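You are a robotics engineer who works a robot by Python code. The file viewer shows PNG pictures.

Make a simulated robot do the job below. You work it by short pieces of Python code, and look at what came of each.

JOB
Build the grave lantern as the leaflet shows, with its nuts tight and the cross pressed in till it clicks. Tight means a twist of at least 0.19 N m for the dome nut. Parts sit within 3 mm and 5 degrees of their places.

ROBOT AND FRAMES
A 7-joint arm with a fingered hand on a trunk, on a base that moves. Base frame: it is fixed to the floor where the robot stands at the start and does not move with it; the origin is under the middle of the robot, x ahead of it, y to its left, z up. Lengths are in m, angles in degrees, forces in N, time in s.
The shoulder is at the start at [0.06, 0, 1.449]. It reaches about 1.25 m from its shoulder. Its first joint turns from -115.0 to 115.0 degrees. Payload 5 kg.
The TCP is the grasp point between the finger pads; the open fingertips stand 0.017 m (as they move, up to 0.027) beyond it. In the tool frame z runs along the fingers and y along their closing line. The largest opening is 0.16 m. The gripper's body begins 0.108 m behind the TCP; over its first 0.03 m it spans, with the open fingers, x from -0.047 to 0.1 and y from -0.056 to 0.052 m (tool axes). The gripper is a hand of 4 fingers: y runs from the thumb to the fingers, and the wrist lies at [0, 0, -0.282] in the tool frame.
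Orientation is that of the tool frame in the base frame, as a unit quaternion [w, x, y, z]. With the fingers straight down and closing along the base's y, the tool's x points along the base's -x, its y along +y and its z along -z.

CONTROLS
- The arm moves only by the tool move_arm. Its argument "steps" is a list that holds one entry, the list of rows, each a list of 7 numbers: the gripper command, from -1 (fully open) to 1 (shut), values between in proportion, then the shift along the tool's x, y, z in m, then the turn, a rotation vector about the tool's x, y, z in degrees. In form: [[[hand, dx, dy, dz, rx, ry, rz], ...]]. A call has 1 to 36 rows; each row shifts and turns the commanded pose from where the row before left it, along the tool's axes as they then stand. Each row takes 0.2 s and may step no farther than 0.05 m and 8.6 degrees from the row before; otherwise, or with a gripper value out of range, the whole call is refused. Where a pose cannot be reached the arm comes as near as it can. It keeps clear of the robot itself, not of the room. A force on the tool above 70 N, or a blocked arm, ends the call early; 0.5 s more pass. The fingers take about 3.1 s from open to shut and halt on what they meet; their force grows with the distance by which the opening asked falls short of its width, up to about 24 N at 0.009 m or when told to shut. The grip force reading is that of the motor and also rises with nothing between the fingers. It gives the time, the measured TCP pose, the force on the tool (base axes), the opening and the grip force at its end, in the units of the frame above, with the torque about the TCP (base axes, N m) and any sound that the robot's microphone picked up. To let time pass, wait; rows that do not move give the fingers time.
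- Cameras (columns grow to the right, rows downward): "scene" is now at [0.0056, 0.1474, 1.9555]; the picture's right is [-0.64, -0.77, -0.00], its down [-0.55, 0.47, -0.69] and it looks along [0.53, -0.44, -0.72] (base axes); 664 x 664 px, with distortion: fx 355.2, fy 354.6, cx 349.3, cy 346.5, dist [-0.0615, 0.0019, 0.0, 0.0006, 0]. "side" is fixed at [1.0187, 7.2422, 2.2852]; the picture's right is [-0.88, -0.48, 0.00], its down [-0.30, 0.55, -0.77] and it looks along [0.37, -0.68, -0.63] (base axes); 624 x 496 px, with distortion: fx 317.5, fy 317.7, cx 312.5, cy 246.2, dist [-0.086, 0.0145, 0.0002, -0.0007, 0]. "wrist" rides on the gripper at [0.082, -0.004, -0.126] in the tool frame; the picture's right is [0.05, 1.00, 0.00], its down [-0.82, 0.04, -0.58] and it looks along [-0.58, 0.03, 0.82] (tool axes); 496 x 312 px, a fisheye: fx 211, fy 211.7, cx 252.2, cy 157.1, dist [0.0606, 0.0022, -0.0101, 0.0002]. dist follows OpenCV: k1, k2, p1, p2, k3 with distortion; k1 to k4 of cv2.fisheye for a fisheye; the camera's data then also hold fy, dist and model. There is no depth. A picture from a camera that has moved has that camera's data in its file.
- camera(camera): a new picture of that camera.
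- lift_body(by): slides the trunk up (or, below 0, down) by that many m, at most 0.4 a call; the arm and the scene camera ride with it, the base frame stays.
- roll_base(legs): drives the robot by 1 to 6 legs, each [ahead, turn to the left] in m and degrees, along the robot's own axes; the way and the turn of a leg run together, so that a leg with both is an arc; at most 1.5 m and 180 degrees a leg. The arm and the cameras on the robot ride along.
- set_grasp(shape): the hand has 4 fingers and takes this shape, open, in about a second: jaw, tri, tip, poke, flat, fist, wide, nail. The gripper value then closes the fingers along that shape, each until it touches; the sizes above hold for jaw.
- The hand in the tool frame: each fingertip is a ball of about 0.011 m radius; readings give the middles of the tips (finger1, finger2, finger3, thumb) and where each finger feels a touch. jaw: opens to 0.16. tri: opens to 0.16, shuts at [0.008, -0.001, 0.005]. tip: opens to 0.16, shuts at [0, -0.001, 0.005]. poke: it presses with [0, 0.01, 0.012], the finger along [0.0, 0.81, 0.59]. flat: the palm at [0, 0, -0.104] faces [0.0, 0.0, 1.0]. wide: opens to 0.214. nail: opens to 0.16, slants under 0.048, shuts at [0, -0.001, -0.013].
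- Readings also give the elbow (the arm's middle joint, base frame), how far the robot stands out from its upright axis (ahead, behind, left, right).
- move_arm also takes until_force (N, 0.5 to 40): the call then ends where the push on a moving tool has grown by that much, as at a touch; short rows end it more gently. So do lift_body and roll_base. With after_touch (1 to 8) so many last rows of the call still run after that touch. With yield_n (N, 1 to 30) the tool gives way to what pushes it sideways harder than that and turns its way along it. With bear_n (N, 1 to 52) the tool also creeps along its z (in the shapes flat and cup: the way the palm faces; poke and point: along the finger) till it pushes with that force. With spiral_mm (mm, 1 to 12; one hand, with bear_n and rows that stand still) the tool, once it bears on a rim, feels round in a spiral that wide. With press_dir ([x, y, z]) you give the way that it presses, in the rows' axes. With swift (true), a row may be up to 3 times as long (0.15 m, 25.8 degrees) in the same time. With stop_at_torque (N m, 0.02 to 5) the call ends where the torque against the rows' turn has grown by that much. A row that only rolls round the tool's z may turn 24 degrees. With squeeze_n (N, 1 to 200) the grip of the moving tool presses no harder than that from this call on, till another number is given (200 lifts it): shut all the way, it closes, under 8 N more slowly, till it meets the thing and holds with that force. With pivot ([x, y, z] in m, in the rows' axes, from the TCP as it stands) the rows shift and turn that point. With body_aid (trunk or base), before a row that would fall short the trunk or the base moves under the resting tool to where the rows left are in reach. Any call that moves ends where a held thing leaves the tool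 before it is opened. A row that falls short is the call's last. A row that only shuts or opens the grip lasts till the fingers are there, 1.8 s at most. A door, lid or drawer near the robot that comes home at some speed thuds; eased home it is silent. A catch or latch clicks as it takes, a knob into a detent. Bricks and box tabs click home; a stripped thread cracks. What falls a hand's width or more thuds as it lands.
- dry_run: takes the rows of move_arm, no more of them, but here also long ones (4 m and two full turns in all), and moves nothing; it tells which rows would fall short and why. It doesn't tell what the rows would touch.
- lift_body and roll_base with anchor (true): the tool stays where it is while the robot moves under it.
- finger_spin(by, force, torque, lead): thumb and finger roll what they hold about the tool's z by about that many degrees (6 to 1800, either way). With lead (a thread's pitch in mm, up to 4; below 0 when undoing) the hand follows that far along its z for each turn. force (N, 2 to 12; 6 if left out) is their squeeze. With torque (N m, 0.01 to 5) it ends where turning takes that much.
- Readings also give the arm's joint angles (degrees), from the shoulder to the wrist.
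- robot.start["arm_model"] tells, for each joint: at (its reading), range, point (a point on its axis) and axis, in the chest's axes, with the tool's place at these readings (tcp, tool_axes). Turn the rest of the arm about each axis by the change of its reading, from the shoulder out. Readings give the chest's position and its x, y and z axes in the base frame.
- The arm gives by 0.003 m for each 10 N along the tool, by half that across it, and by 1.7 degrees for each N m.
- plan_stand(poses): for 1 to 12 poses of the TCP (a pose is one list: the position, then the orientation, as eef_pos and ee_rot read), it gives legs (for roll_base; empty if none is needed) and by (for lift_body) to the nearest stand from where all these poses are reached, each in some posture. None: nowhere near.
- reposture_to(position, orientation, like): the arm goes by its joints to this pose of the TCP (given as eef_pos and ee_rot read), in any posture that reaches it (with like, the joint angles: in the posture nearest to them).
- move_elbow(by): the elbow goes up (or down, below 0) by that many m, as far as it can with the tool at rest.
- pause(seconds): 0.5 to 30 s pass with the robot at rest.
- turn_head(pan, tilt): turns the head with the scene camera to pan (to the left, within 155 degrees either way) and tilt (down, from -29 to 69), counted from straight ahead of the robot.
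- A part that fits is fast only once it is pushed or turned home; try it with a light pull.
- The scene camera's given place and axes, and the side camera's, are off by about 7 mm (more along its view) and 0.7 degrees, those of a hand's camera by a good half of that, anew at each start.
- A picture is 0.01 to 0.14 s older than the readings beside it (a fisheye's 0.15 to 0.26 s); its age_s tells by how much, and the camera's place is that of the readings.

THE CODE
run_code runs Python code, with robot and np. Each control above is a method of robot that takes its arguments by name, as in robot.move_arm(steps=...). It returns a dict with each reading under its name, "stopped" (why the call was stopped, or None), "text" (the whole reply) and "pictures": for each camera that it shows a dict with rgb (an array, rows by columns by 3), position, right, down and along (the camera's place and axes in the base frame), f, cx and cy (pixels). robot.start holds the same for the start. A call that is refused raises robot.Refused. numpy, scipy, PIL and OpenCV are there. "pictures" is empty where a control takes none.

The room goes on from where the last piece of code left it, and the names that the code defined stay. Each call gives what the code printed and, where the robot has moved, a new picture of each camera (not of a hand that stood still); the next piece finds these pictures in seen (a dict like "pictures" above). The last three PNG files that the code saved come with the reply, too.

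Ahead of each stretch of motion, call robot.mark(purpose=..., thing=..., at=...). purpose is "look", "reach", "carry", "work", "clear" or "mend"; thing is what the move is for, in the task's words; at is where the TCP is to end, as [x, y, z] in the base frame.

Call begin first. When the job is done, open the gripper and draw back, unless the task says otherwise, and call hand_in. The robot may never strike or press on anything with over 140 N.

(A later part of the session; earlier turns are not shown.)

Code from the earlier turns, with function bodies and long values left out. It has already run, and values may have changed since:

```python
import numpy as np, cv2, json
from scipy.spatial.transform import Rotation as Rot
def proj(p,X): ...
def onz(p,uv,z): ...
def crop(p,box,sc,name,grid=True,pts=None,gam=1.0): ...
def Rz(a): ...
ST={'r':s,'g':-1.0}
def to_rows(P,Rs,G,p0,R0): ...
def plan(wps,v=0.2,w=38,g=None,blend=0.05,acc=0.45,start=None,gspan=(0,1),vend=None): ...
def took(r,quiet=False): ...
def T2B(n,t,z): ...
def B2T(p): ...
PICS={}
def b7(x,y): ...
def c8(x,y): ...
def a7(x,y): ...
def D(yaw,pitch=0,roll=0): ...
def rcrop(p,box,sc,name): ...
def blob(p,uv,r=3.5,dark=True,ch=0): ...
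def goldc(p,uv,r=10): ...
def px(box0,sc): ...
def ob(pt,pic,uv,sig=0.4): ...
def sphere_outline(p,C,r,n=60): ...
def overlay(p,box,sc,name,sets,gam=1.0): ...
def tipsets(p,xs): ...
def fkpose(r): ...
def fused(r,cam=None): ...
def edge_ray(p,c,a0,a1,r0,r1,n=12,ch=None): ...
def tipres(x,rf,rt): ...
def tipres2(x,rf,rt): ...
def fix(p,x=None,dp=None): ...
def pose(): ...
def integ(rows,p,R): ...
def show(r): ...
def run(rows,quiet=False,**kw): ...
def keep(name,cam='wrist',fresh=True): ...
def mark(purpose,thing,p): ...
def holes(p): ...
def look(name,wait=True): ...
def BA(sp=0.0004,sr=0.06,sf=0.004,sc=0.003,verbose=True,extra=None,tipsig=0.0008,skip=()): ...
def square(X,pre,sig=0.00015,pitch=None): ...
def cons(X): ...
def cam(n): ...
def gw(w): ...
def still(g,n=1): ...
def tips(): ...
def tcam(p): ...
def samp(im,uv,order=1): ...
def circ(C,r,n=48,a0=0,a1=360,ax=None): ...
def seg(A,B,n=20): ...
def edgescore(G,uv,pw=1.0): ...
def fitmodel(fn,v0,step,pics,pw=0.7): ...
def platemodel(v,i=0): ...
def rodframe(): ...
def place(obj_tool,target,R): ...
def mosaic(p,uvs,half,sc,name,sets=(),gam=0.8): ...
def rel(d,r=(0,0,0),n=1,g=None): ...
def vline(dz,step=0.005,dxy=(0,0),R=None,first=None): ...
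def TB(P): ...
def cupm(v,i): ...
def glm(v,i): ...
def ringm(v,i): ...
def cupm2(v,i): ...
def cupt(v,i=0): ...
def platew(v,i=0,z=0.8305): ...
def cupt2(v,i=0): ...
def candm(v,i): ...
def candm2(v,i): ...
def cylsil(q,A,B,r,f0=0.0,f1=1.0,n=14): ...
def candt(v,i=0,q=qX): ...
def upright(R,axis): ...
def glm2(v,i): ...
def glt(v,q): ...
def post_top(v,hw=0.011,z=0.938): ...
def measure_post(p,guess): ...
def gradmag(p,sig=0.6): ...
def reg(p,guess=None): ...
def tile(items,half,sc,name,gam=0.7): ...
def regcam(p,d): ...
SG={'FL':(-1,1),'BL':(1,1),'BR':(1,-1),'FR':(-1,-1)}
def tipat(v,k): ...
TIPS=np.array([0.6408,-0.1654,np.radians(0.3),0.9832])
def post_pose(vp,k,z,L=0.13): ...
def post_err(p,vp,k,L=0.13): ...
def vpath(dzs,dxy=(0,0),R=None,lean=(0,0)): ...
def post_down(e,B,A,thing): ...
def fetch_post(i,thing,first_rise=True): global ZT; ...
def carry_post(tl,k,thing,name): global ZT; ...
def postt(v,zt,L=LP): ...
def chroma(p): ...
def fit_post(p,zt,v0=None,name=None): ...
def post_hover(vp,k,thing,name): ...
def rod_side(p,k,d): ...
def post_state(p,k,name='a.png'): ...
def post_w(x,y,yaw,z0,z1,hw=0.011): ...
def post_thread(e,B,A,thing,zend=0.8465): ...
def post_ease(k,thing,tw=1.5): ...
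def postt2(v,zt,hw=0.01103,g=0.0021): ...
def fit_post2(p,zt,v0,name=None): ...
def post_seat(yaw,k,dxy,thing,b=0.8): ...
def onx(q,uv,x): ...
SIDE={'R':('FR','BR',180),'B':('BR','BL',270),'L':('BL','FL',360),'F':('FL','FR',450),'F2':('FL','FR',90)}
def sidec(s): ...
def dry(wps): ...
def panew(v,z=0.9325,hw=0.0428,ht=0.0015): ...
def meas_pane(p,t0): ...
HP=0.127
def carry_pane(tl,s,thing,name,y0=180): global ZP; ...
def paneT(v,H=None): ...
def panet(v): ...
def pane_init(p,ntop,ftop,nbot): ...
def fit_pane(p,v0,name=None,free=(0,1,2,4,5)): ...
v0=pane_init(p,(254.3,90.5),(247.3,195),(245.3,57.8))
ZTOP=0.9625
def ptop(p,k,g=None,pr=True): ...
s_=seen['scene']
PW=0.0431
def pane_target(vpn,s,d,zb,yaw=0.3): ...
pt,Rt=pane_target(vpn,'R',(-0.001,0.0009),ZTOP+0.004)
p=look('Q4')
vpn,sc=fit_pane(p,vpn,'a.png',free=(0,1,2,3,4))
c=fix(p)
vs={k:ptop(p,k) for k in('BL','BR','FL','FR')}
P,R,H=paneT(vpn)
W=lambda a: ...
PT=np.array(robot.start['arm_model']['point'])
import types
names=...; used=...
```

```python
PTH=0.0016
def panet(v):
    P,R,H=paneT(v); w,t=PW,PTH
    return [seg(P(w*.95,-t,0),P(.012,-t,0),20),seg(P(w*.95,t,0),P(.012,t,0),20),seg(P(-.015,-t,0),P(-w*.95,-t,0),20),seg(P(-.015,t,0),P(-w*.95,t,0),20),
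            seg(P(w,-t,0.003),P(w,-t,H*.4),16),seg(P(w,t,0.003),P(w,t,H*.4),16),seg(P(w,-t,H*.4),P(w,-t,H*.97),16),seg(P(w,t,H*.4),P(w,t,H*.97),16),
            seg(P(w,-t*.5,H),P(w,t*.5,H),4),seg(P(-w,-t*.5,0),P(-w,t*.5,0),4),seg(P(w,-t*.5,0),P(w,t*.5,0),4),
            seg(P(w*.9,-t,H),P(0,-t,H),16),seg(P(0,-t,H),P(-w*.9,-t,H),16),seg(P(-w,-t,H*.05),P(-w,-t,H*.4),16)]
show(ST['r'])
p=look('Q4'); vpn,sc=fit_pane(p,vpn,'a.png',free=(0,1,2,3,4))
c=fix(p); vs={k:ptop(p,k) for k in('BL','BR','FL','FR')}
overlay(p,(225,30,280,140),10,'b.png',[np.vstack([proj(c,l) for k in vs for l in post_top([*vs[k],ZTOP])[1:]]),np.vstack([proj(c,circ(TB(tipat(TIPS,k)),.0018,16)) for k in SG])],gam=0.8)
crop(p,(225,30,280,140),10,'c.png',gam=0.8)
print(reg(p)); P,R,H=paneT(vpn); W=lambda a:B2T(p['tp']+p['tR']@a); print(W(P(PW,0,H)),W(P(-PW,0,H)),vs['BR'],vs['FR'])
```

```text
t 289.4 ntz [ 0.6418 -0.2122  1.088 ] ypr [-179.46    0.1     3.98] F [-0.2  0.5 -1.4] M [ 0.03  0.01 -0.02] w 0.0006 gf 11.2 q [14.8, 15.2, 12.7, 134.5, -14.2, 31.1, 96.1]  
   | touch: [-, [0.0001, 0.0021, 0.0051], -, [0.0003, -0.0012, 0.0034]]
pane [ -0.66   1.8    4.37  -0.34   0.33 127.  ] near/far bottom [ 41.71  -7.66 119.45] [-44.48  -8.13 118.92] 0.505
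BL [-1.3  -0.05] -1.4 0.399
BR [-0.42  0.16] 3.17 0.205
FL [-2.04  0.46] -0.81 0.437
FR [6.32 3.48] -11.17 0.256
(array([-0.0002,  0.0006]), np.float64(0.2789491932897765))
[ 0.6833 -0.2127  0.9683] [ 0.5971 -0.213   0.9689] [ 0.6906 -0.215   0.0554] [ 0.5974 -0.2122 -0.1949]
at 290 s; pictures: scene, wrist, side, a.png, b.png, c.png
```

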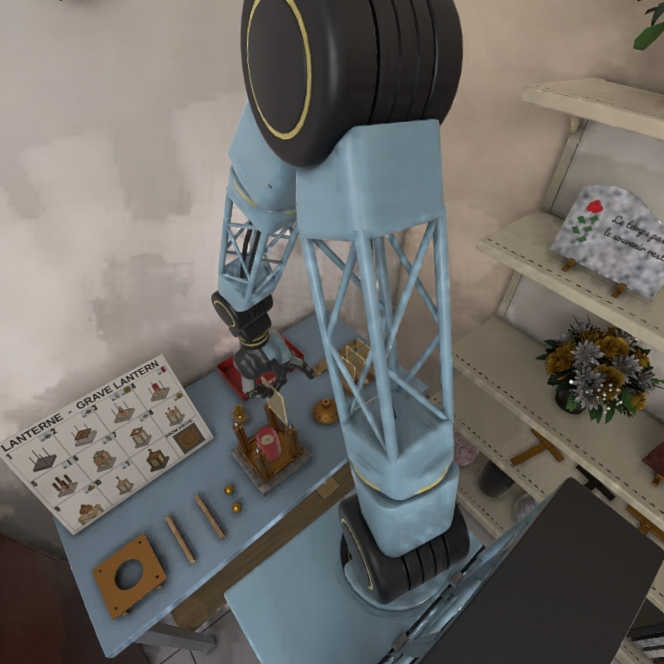

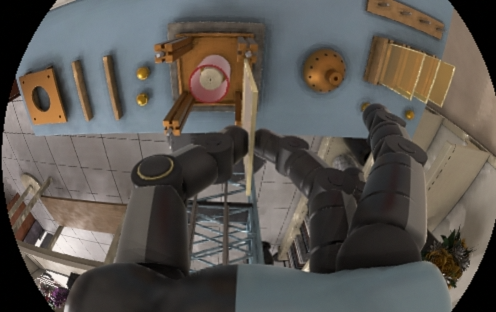

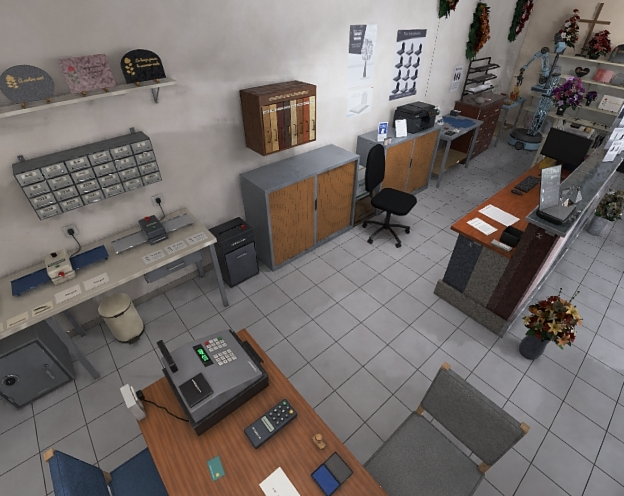

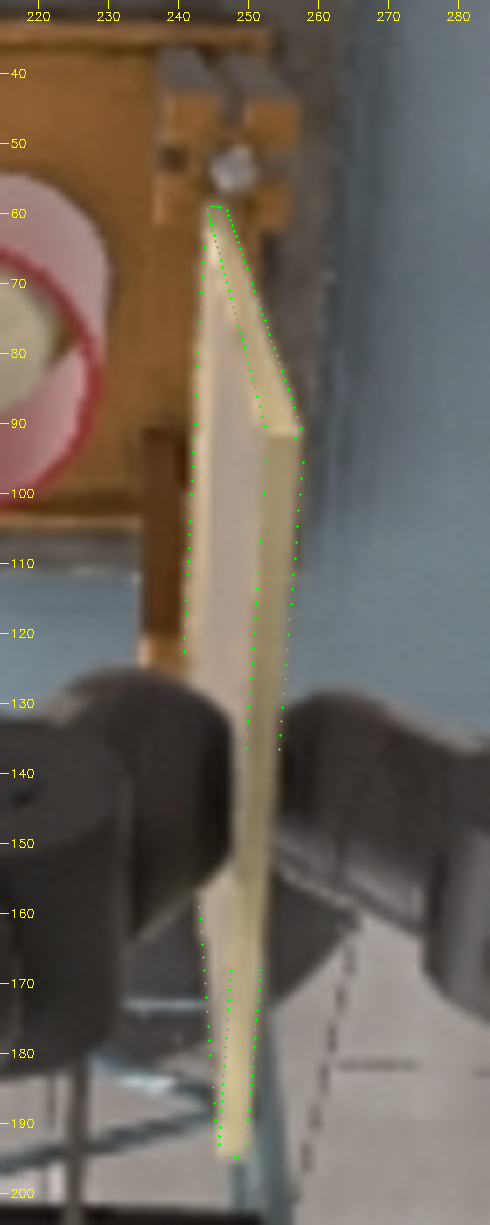

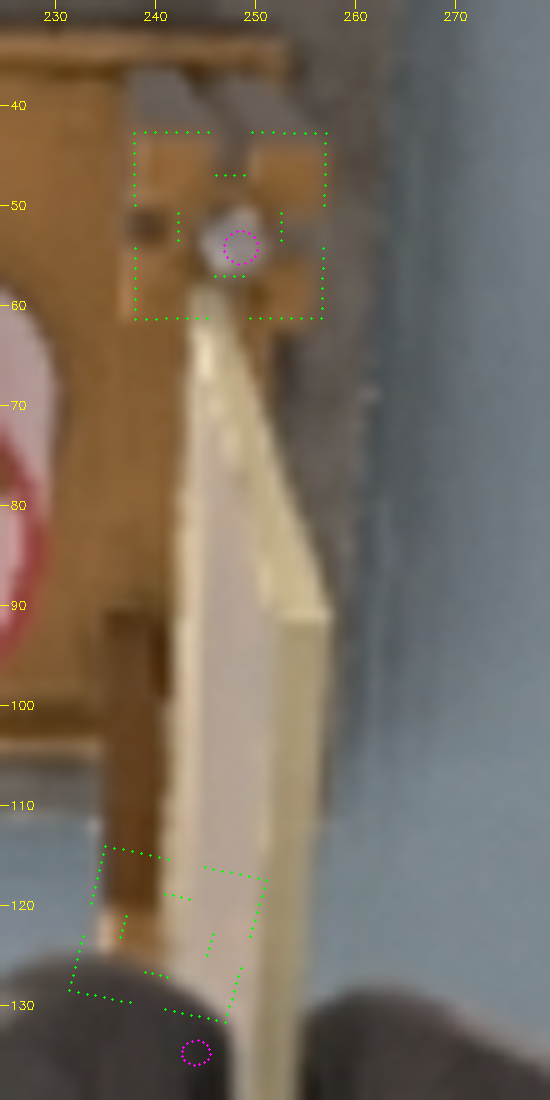

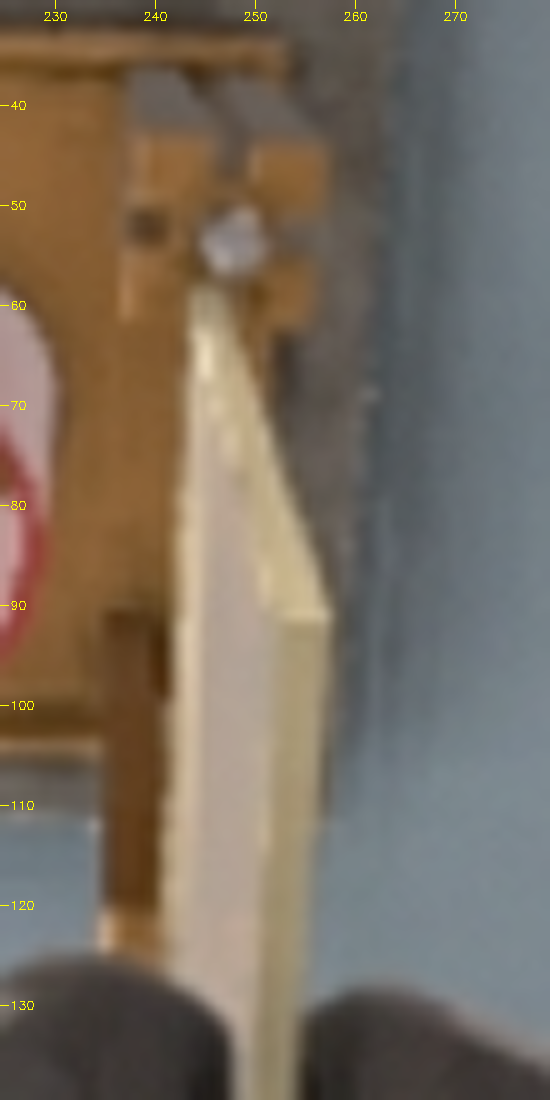

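```python
def prof(p,v0,v1,u0,u1):
    s=p['rgb'][v0:v1+1,u0:u1+1].astype(float).mean(0); print('v',v0,v1,'u',np.arange(u0,u1+1)); print('  L  ',s.mean(1).round(0).astype(int)); print('  R-B',(s[:,0]-s[:,2]).round(0).astype(int))
prof(p,44,47,233,261); prof(p,57,59,233,261); prof(p,113,118,229,247); prof(p,122,124,229,247)
for uv in[(237.2,45.5),(257.2,45.5),(247.6,45.5),(236.4,58),(256.3,58),(234.5,123)]: print(uv,B2T(onz(c,[uv],ZTOP)[0]).round(4))
```

```text
v 44 47 u [233 234 235 236 237 238 239 240 241 242 243 244 245 246 247 248 249 250 251 252 253 254 255 256 257 258 259 260 261]
  L   [74 73 74 74 76 88 92 80 83 84 84 81 79 71 63 60 66 84 79 79 79 79 79 78 72 60 58 56 56]
  R-B [80 78 75 68 64 68 77 82 82 81 80 75 64 49 36 34 42 57 67 71 71 70 68 60 46 30 19 16 14]
v 57 59 u [233 234 235 236 237 238 239 240 241 242 243 244 245 246 247 248 249 250 251 252 253 254 255 256 257 258 259 260 261]
  L   [ 72  73  72  75 100  91  81  76  72  70  69  78  81  89  83  72  67  58  62  69  71  73  74  72  69  69  74  74  70]
  R-B [78 79 80 82 84 86 84 80 77 72 65 56 49 44 42 44 49 56 64 70 72 71 62 45 27 18 15 15 11]
v 113 118 u [229 230 231 232 233 234 235 236 237 238 239 240 241 242 243 244 245 246 247]
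  L   [100 101 100 100 102 100  62  45  45  43  39  51 111 146 157 153 146 146 147]
  R-B [-18 -17 -18 -18 -14   0  25  46  57  58  57  56  58  56  51  43  36  33  33]
v 122 124 u [229 230 231 232 233 234 235 236 237 238 239 240 241 242 243 244 245 246 247]
  L   [113 112 113 113 111 118 141 107  79  73  75  86 112 135 148 149 150 147 149]
  R-B [-15 -14 -15 -13  -5  20  52  72  75  74  74  70  62  51  43  39  38  39  40]
(237.2, 45.5) [ 0.6978 -0.2027  0.9625]
(257.2, 45.5) [ 0.6991 -0.2257  0.9625]
(247.6, 45.5) [ 0.6984 -0.2147  0.9625]
(236.4, 58) [ 0.683  -0.2025  0.9625]
(256.3, 58) [ 0.6842 -0.2258  0.9625]
(234.5, 123) [ 0.5972 -0.2032  0.9625]
at 290 s; pictures: none, as the robot has not moved
```

```python
def pane_down(p,vpn,e,thing,dyaw=0,F=2.5):
    P,R,H=paneT(vpn); W=lambda a:B2T(p['tp']+p['tR']@a); Bm=W(P(0,0,H)); Tm=W(P(0,0,0)); tot=Bm[2]-0.8335+0.003
    p0,R0=pose(); mark('carry',thing,p0+[0,0,-tot+0.003])
    first=[0.0003,0.0007,0.0015,0.002,0.002,0.002,0.002,0.003,0.004]; rest=tot-sum(first)-0.008
    r=run(vpath(first+[rest/23]*23+[0.003,0.002,0.0015,0.0015],dxy=e,R=Rz(dyaw)@R0,lean=-(Tm-Bm)[:2]*0.9),until_force=F)
    q=look('tmp'); show(ST['r']); print('pane top z',q['tp'][2]-ZP); return q
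q=pane_down(p,vpn,np.array([0,-0.00155]),'pane 1')
crop(q,(190,20,310,210),6,'a.png',gam=0.8)
```

```text
t 291.8 ntz [ 0.6414 -0.2137  1.0809] ypr [-179.44    0.04    3.96] F [-0.6 -0.2  1.6] M [-0.01  0.01 -0.01] w 0.0006 gf 10.3 q [14.6, 16.0, 12.3, 134.7, -14.7, 30.1, 96.4] STOP stopped in row 7: the force on the tool changed by as much as was asked; the commanded pose now lies on the row's line, as far along as the tool got
   | touch: [-, [0.0, 0.002, 0.005], -, [-0.0002, -0.0011, 0.0043]]
   | stopped in row 7: the force on the tool changed by as much as was asked; the commanded pose now lies on the row's line, as far along as the tool got
t 292.3 ntz [ 0.6412 -0.214   1.081 ] ypr [-179.45    0.02    3.96] F [-0.1 -0.1  1. ] M [ 0.02  0.02 -0.01] w 0.0006 gf 10.9 q [14.6, 16.0, 12.3, 134.7, -14.7, 30.1, 96.4]  
   | mean force: [-0.59, -0.09, 0.55]
   | touch: [-, [-0.0002, 0.0018, 0.0053], -, [0.0003, -0.0008, 0.0041]]
pane top z 1.0884569299846032
at 292 s; pictures: scene, wrist, side, a.png
```

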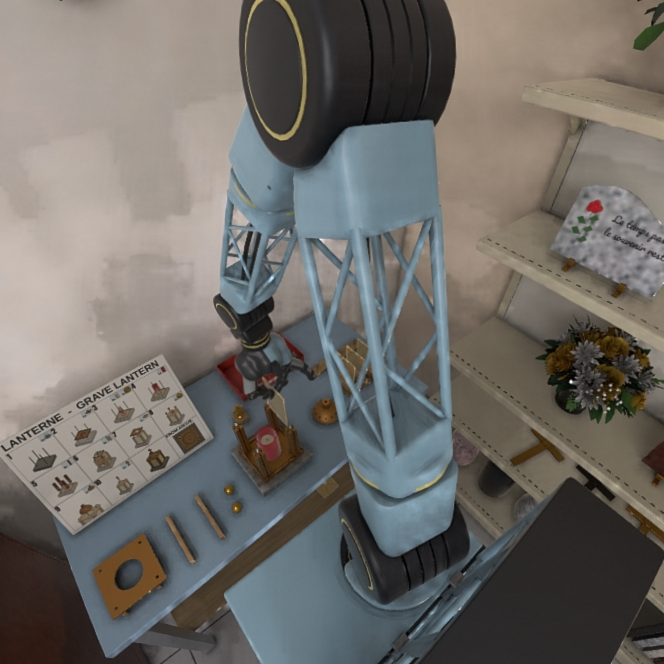

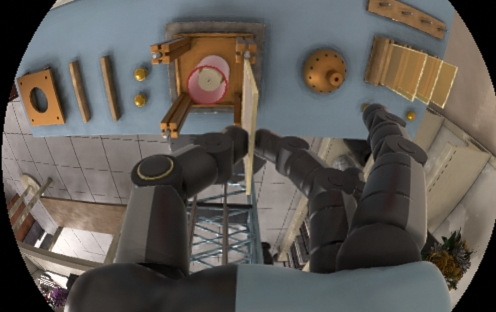

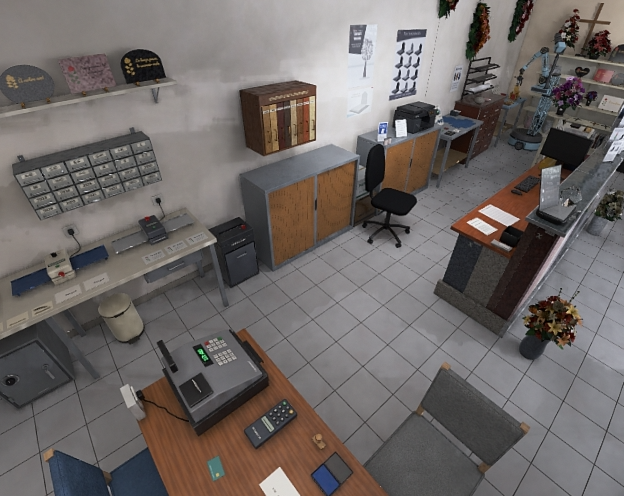

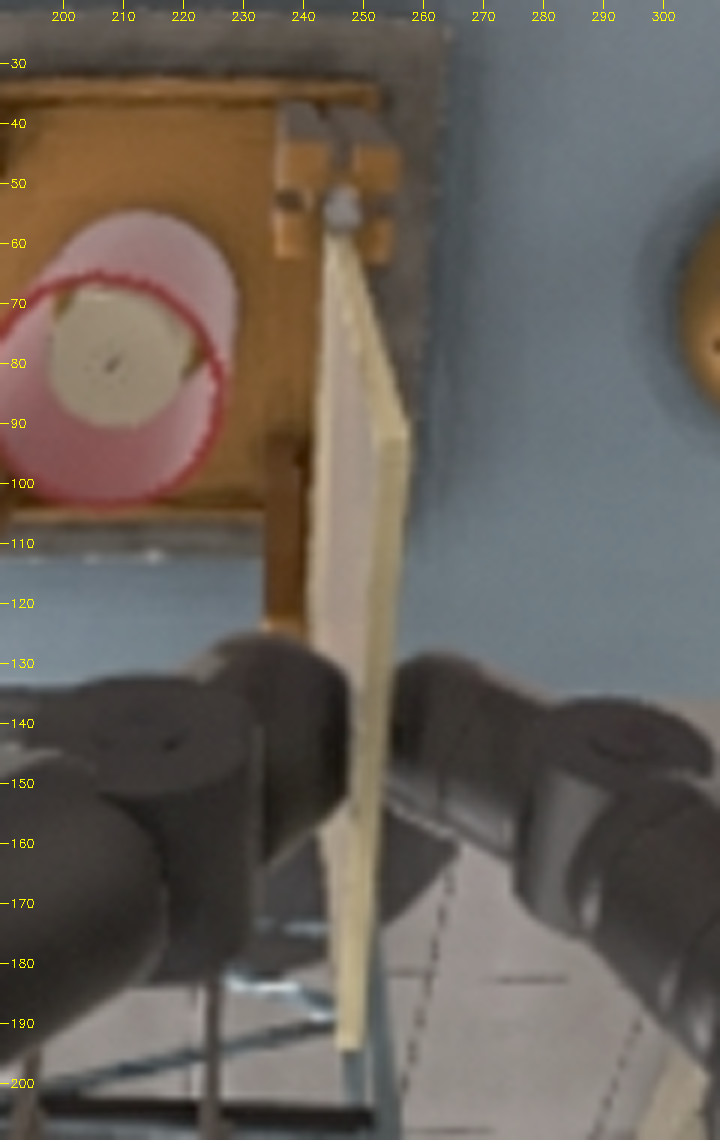

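```python
p=PICS['Q5']=q; c=fix(p); vp5,sc=fit_pane(p,vpn,'a.png',free=(0,1,2,3,4))
P,R,H=paneT(vp5); W=lambda a:B2T(p['tp']+p['tR']@a); print(W(P(PW,0,H)),W(P(-PW,0,H)))
crop(p,(228,36,264,72),24,'b.png',gam=0.8); crop(p,(226,95,262,131),24,'c.png',gam=0.8)
prof(p,44,47,232,260); prof(p,59,61,232,260); prof(p,113,118,229,247); prof(p,123,124,229,247)
print(ST['r']['text'])
```

```text
pane [ -1.1    1.92   4.36  -0.14   0.54 127.  ] near/far bottom [ 41.73  -7.33 119.31] [-44.47  -8.13 119.06] 0.467
[ 0.6829 -0.2146  0.9615] [ 0.5967 -0.2146  0.9617]
v 44 47 u [232 233 234 235 236 237 238 239 240 241 242 243 244 245 246 247 248 249 250 251 252 253 254 255 256 257 258 259 260]
  L   [66 66 66 73 95 92 81 76 75 75 75 76 69 61 56 52 59 76 70 69 69 69 68 68 60 51 50 50 51]
  R-B [74 73 68 65 64 68 74 77 77 75 72 66 53 38 28 28 40 54 62 64 63 62 59 52 38 24 16 14 13]
v 59 61 u [232 233 234 235 236 237 238 239 240 241 242 243 244 245 246 247 248 249 250 251 252 253 254 255 256 257 258 259 260]
  L   [ 63  63  62  72 102  91  82  76  69  60  54  62 110 117 108  99  82  59  54  56  61  71  71  64  62  63  64  63  61]
  R-B [71 72 74 80 88 91 87 80 73 66 60 52 44 40 41 43 47 52 58 62 67 67 57 40 24 17 15 14 11]
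v 113 118 u [229 230 231 232 233 234 235 236 237 238 239 240 241 242 243 244 245 246 247]
  L   [ 86  87  88  89  80  48  40  41  39  38  34  37  90 129 141 134 128 129 129]
  R-B [-14 -14 -13  -8   8  29  45  52  52  51  48  45  45  45  42  36  31  29  30]
v 123 124 u [229 230 231 232 233 234 235 236 237 238 239 240 241 242 243 244 245 246 247]
  L   [101 100 100  98 101 100  76  69  66  63  59  54  84 118 136 135 131 130 131]
  R-B [-14 -12  -9   2  23  47  60  61  60  59  58  54  46  42  40  38  35  34  33]
time_s: 292.3
eef_pos: [0.5468, -0.3977, 1.0811]
ee_rot: [0.034, 0.988, -0.148, -0.005]
contact_force: [-0.1, -0.1, 1.0]
mean force: [-0.59, -0.09, 0.55]
moment: [0.02, 0.01, -0.01]
width: 0.0006
gripper_force: 10.9
shape: tip
fingertips: [[0.0305, 0.0955, 0.0034], [0.0, 0.0103, 0.0061], [-0.0293, 0.0947, 0.004], [0.0002, -0.0113, 0.0028]]
touch: [-, [-0.0002, 0.0018, 0.0053], -, [0.0003, -0.0008, 0.0041]]
joint angles: [14.6, 16.0, 12.3, 134.7, -14.7, 30.1, 96.4]
elbow: [0.2974, -0.2926, 1.7391]
trunk travel left (down, up): [-0.627, 0.363]
robot x, y, heading: [0.0932, -0.1811, -20.6]
stands out: [0.608, 0.31, 0.35, 0.35]
chest position: [0.0926, -0.1779, 1.2719]
chest axes: [[0.9359, -0.3523, 0.0], [0.3523, 0.9359, -0.0001], [0.0, 0.0, 1.0]]
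head pan, tilt: [-40.1, 46.4]
at 292 s; pictures: a.png, b.png, c.png
```

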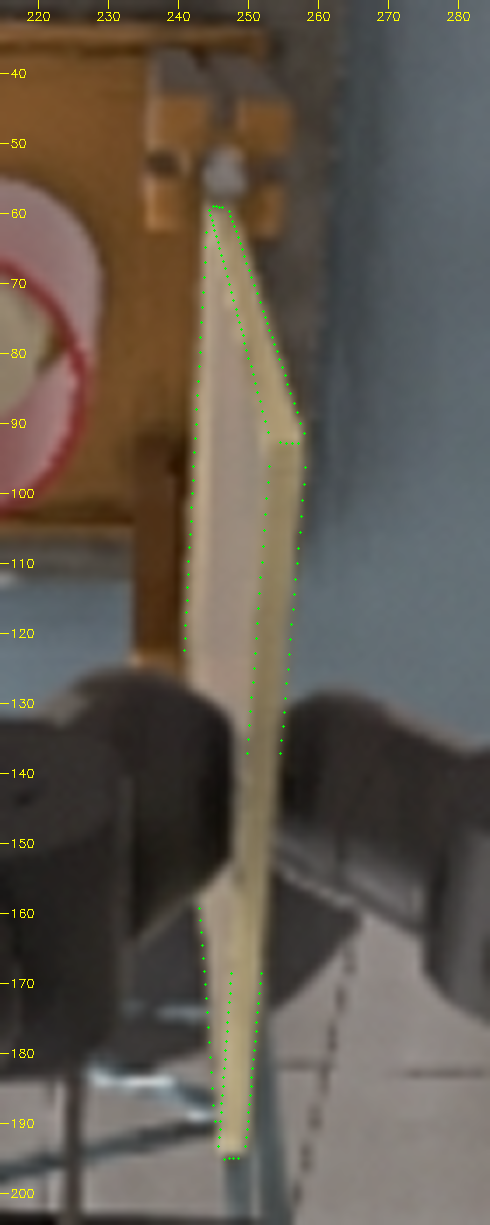

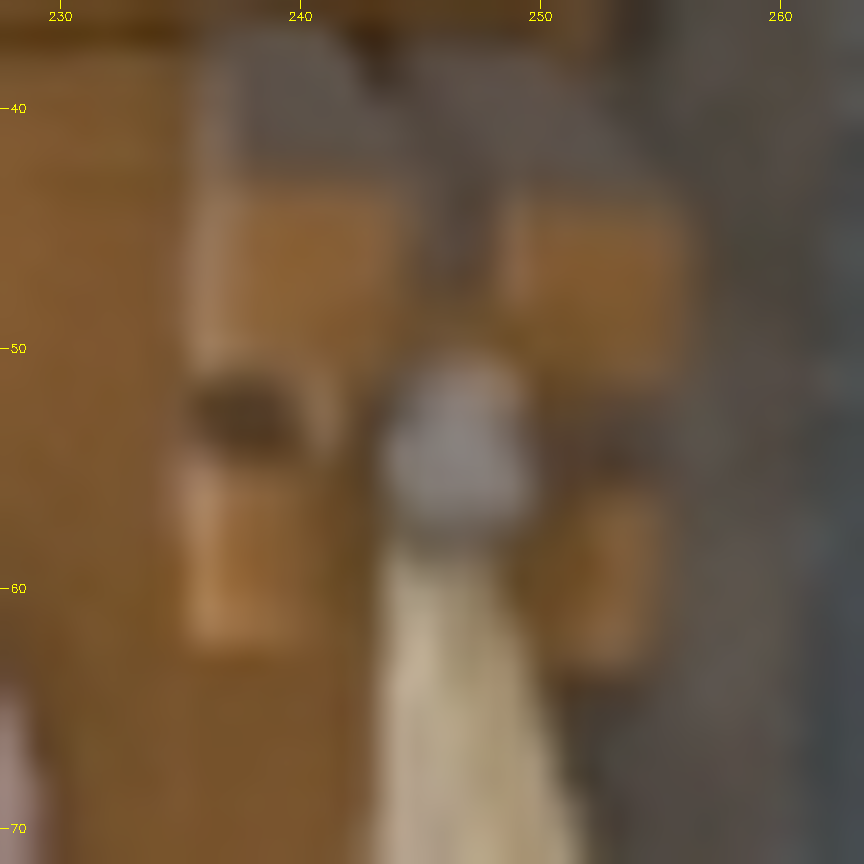

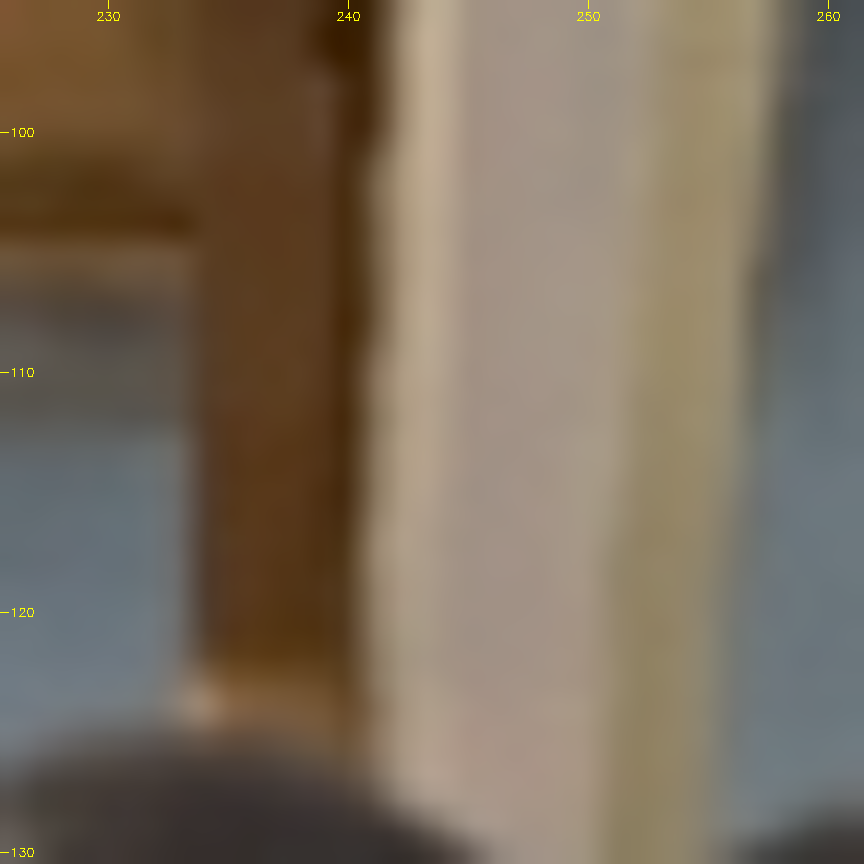

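```python
for uv in[(245.15,62.7),(235.3,60),(255,60),(233.3,122.3),(245.3,58.3)]: print(uv,B2T(onz(c,[uv],ZTOP)[0]).round(4))
p0,R0=pose(); Rt=Rz(-0.45)@R0; tgt=p0+T2B(-0.0009,0.00065,0.003)
mark('mend','pane 1',tgt)
run(to_rows([p0+[0,0,0.002],p0+(tgt-p0)*[.5,.5,1],tgt],[R0,R0,Rt],[ST['g']]*3,p0,R0))
p=look('Q6'); c=fix(p); vp6,sc=fit_pane(p,vpn,'a.png',free=(0,1,2,3,4))
P,R,H=paneT(vp6); W=lambda a:B2T(p['tp']+p['tR']@a); print(W(P(PW,0,H)),W(P(-PW,0,H)))
crop(p,(228,36,264,72),24,'b.png',gam=0.8); crop(p,(226,95,262,131),24,'c.png',gam=0.8)
prof(p,44,47,232,260); prof(p,59,61,232,260); prof(p,113,118,229,247); prof(p,122,123,229,247)
```

```text
(245.15, 62.7) [ 0.6787 -0.2143  0.9625]
(235.3, 60) [ 0.6813 -0.2028  0.9625]
(255, 60) [ 0.6825 -0.2254  0.9625]
(233.3, 122.3) [ 0.6012 -0.2032  0.9625]
(245.3, 58.3) [ 0.6838 -0.2141  0.9625]
t 293.2 ntz [ 0.6415 -0.2138  1.0847] ypr [-179.45    0.39    4.37] F [-0.6  0.2 -1.2] M [0.02 0.02 0.  ] w 0.0001 gf 10.7 q [14.3, 15.6, 12.2, 134.4, -14.9, 31.0, 96.7]  
   | touch: [-, [-0.0007, 0.0018, 0.0053], -, [0.0, -0.0007, 0.0045]]
pane [ -0.67   1.49   4.47  -0.37   0.09 127.  ] near/far bottom [ 41.61  -8.35 119.45] [-44.59  -8.47 118.88] 0.494
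[ 0.6823 -0.2148  0.9647] [ 0.5961 -0.2154  0.9657]
v 44 47 u [232 233 234 235 236 237 238 239 240 241 242 243 244 245 246 247 248 249 250 251 252 253 254 255 256 257 258 259 260]
  L   [ 75  74  75  88 102  95  87  86  86  86  86  80  66  61  59  67  81  81  79  79  79  79  78  72  64  62  60  62  62]
  R-B [81 78 72 71 78 88 90 89 88 85 79 66 49 38 41 54 67 75 78 78 78 74 64 48 32 21 17 15 12]
v 59 61 u [232 233 234 235 236 237 238 239 240 241 242 243 244 245 246 247 248 249 250 251 252 253 254 255 256 257 258 259 260]
  L   [ 72  72  83 102  93  85  83  80  75  69  64  87 145 104  83  74  62  56  59  65  76  76  71  70  72  74  74  68  62]
  R-B [79 81 85 89 90 88 86 82 78 75 71 65 55 46 42 46 54 59 62 65 64 57 40 25 17 15 14 11  4]
v 113 118 u [229 230 231 232 233 234 235 236 237 238 239 240 241 242 243 244 245 246 247]
  L   [100 101 101  95  78  48  43  43  42  43  39  41 101 130 144 151 146 146 147]
  R-B [-18 -18 -14  -1  19  40  53  57  57  53  48  48  51  54  50  43  35  32  32]
v 122 123 u [229 230 231 232 233 234 235 236 237 238 239 240 241 242 243 244 245 246 247]
  L   [114 116 118 118 111  89  84  80  74  68  58  43  95 121 140 152 149 147 149]
  R-B [-18 -16  -8  12  38  62  72  74  71  66  60  52  47  45  43  40  38  37  38]
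at 294 s; pictures: scene, wrist, side, a.png, b.png, c.png
```

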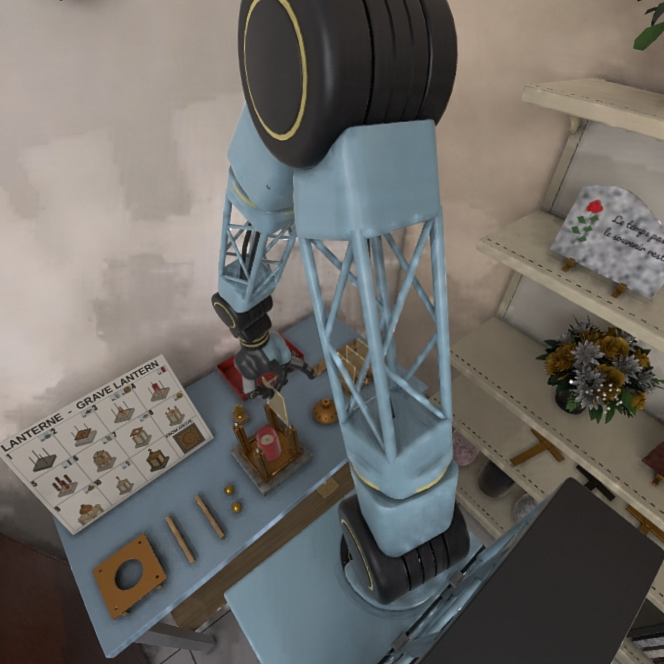

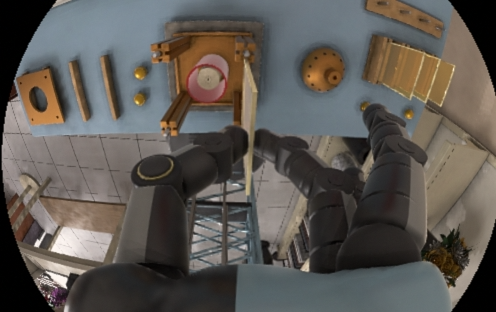

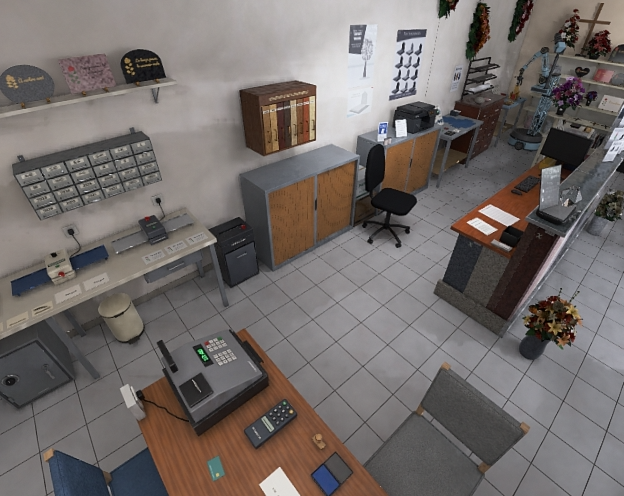

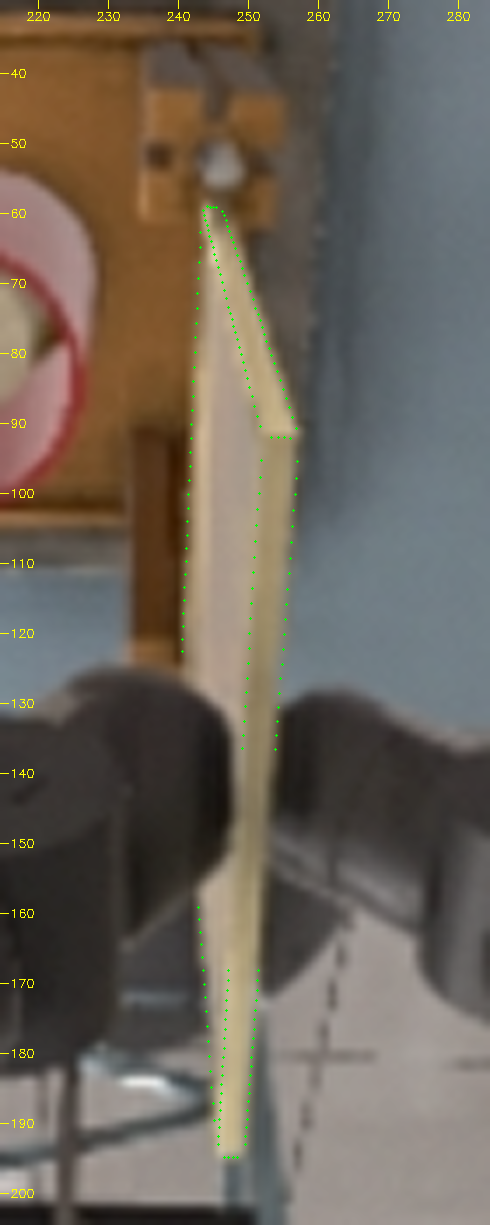

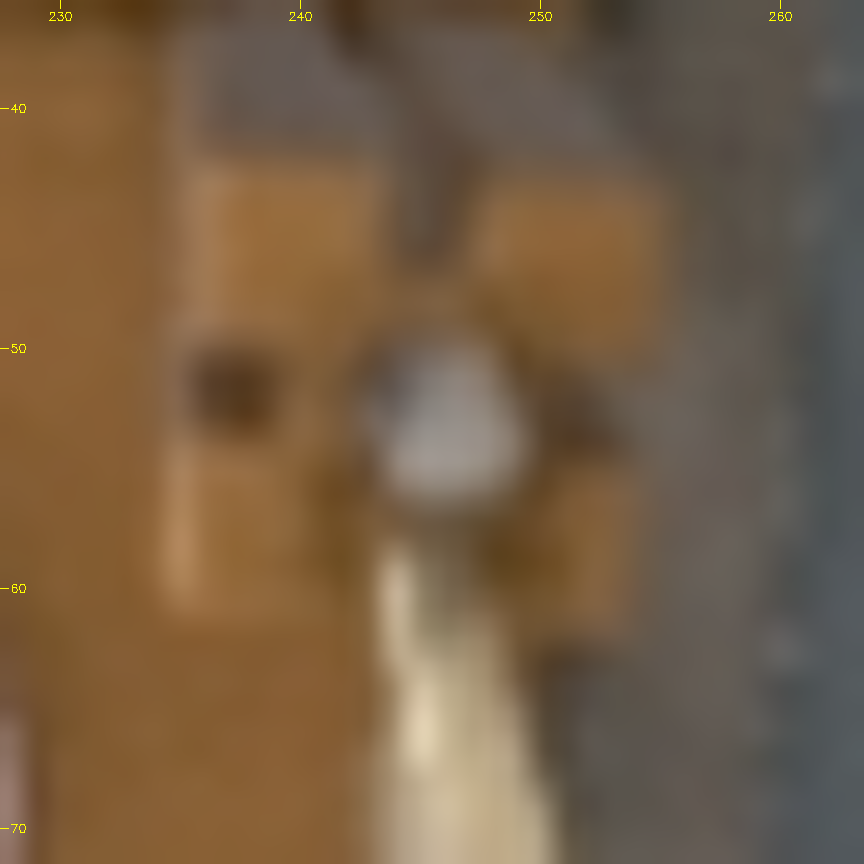

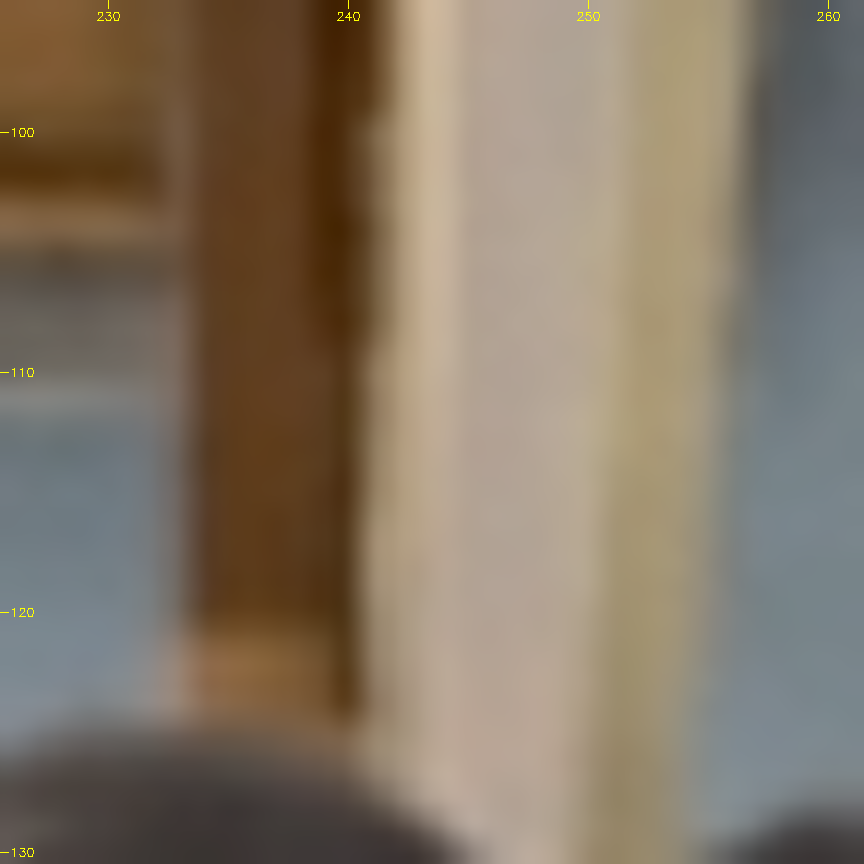

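```python
q=pane_down(p,vp6,np.array([0,0.00085]),'pane 1',dyaw=-0.35)
def pane_report(p,v0):
    c=fix(p); v,sc=fit_pane(p,v0,'a.png',free=(0,1,2,3,4))
    P,R,H=paneT(v); W=lambda a:B2T(p['tp']+p['tR']@a); print(W(P(PW,0,H)),W(P(-PW,0,H)))
    crop(p,(228,36,264,72),24,'b.png',gam=0.8); crop(p,(226,95,262,131),24,'c.png',gam=0.8); return v
if q['tp'][2]>1.05: p=q; vp6=pane_report(p,vp6)
else: crop(q,(150,0,350,280),4,'a.png',gam=0.8)
```

```text
t 299.4 ntz [ 0.6401 -0.2125  0.9942] ypr [-179.91    0.4     4.38] F [ 0.2 -1.  -0.5] M [-0.03 -0.01 -0.01] w 0.0001 gf 10.8 q [7.5, 26.3, 5.1, 136.0, -21.0, 18.8, 103.9] STOP stopped in row 26: the force on the tool changed by as much as was asked; the commanded pose now lies on the row's line, as far along as the tool got
   | touch: [-, [-0.0001, 0.0015, 0.0051], -, [0.0006, -0.0009, 0.0039]]
   | stopped in row 26: the force on the tool changed by as much as was asked; the commanded pose now lies on the row's line, as far along as the tool got
t 299.9 ntz [ 0.6401 -0.2121  0.9942] ypr [-179.96    0.39    4.37] F [ 1.1 -2.7 -1.7] M [0.   0.02 0.01] w 0.0001 gf 10.9 q [7.5, 26.3, 5.1, 135.9, -20.9, 18.9, 103.9]  
   | mean force: [-0.35, -1.89, -0.91]
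   | touch: [-, [0.001, 0.0019, 0.0049], -, [0.0001, -0.0007, 0.0032]]
pane top z 1.0016536743705908
at 300 s; pictures: scene, wrist, side, a.png
```

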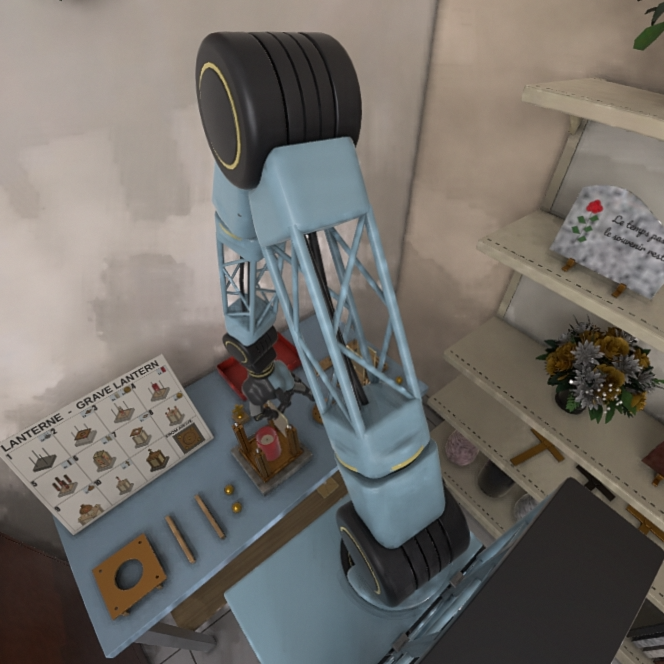

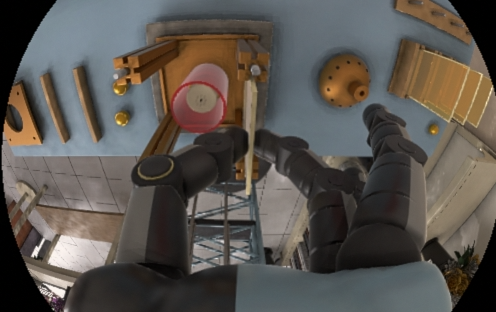

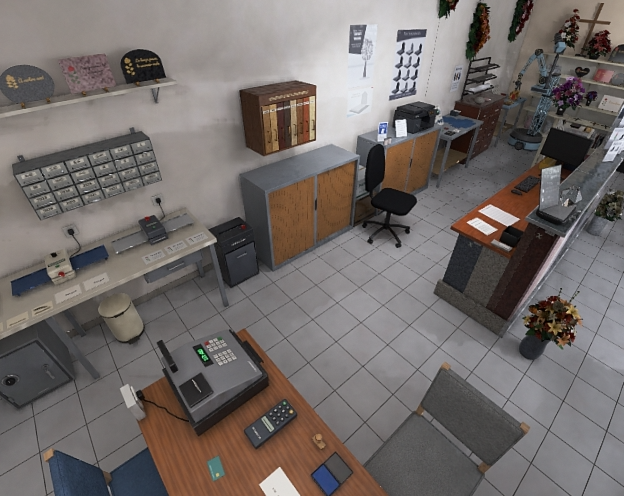

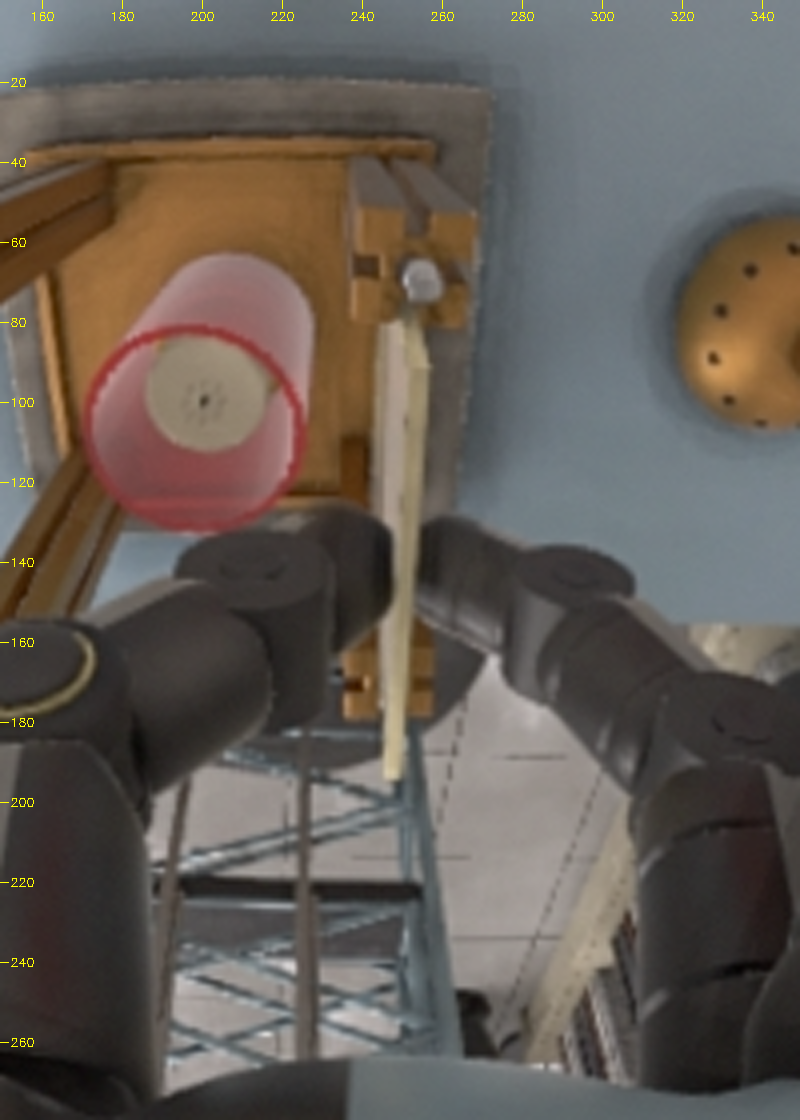

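```python
def pane_finish(thing,dxy):
    p0,R0=pose(); tot=p0[2]-ZP-(0.8335+HP)+0.003; mark('carry',thing,p0+[0,0,-tot+0.003])
    n=max(1,int(np.ceil((tot-0.01)/0.005)))
    r=run(vpath([0.002]+[(tot-0.010)/n]*n+[0.003,0.002,0.0015,0.0015],dxy=dxy),until_force=4.5)
    q=look('tmp'); show(ST['r']); print('pane top z',q['tp'][2]-ZP); crop(q,(150,0,350,280),4,'a.png',gam=0.8); return q
q=pane_finish('pane 1',(0,-0.0012))
```

```text
t 303.0 ntz [ 0.6407 -0.2134  0.9527] ypr [179.93   0.28   4.37] F [ 0.4 -1.2  1.1] M [0.   0.02 0.  ] w 0.0001 gf 10.6 q [4.3, 31.7, 1.3, 135.6, -22.3, 13.5, 105.5] STOP stopped in row 12: the force on the tool changed by as much as was asked; the commanded pose now lies on the row's line, as far along as the tool got
   | touch: [-, [0.0002, 0.001, 0.0059], -, [-0.0003, -0.0014, 0.0032]]
   | stopped in row 12: the force on the tool changed by as much as was asked; the commanded pose now lies on the row's line, as far along as the tool got
t 303.5 ntz [ 0.6402 -0.2135  0.9526] ypr [179.96   0.3    4.39] F [ 0.3 -1.   1.7] M [-0.01  0.02 -0.01] w 0.0001 gf 10.9 q [4.3, 31.7, 1.3, 135.6, -22.3, 13.5, 105.5]  
   | mean force: [0.39, -0.37, 1.36]
   | touch: [-, [0.0002, 0.0011, 0.0046], -, [0.0004, -0.0005, 0.0038]]
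pane top z 0.9600963986639651
at 304 s; pictures: scene, wrist, side, a.png
```

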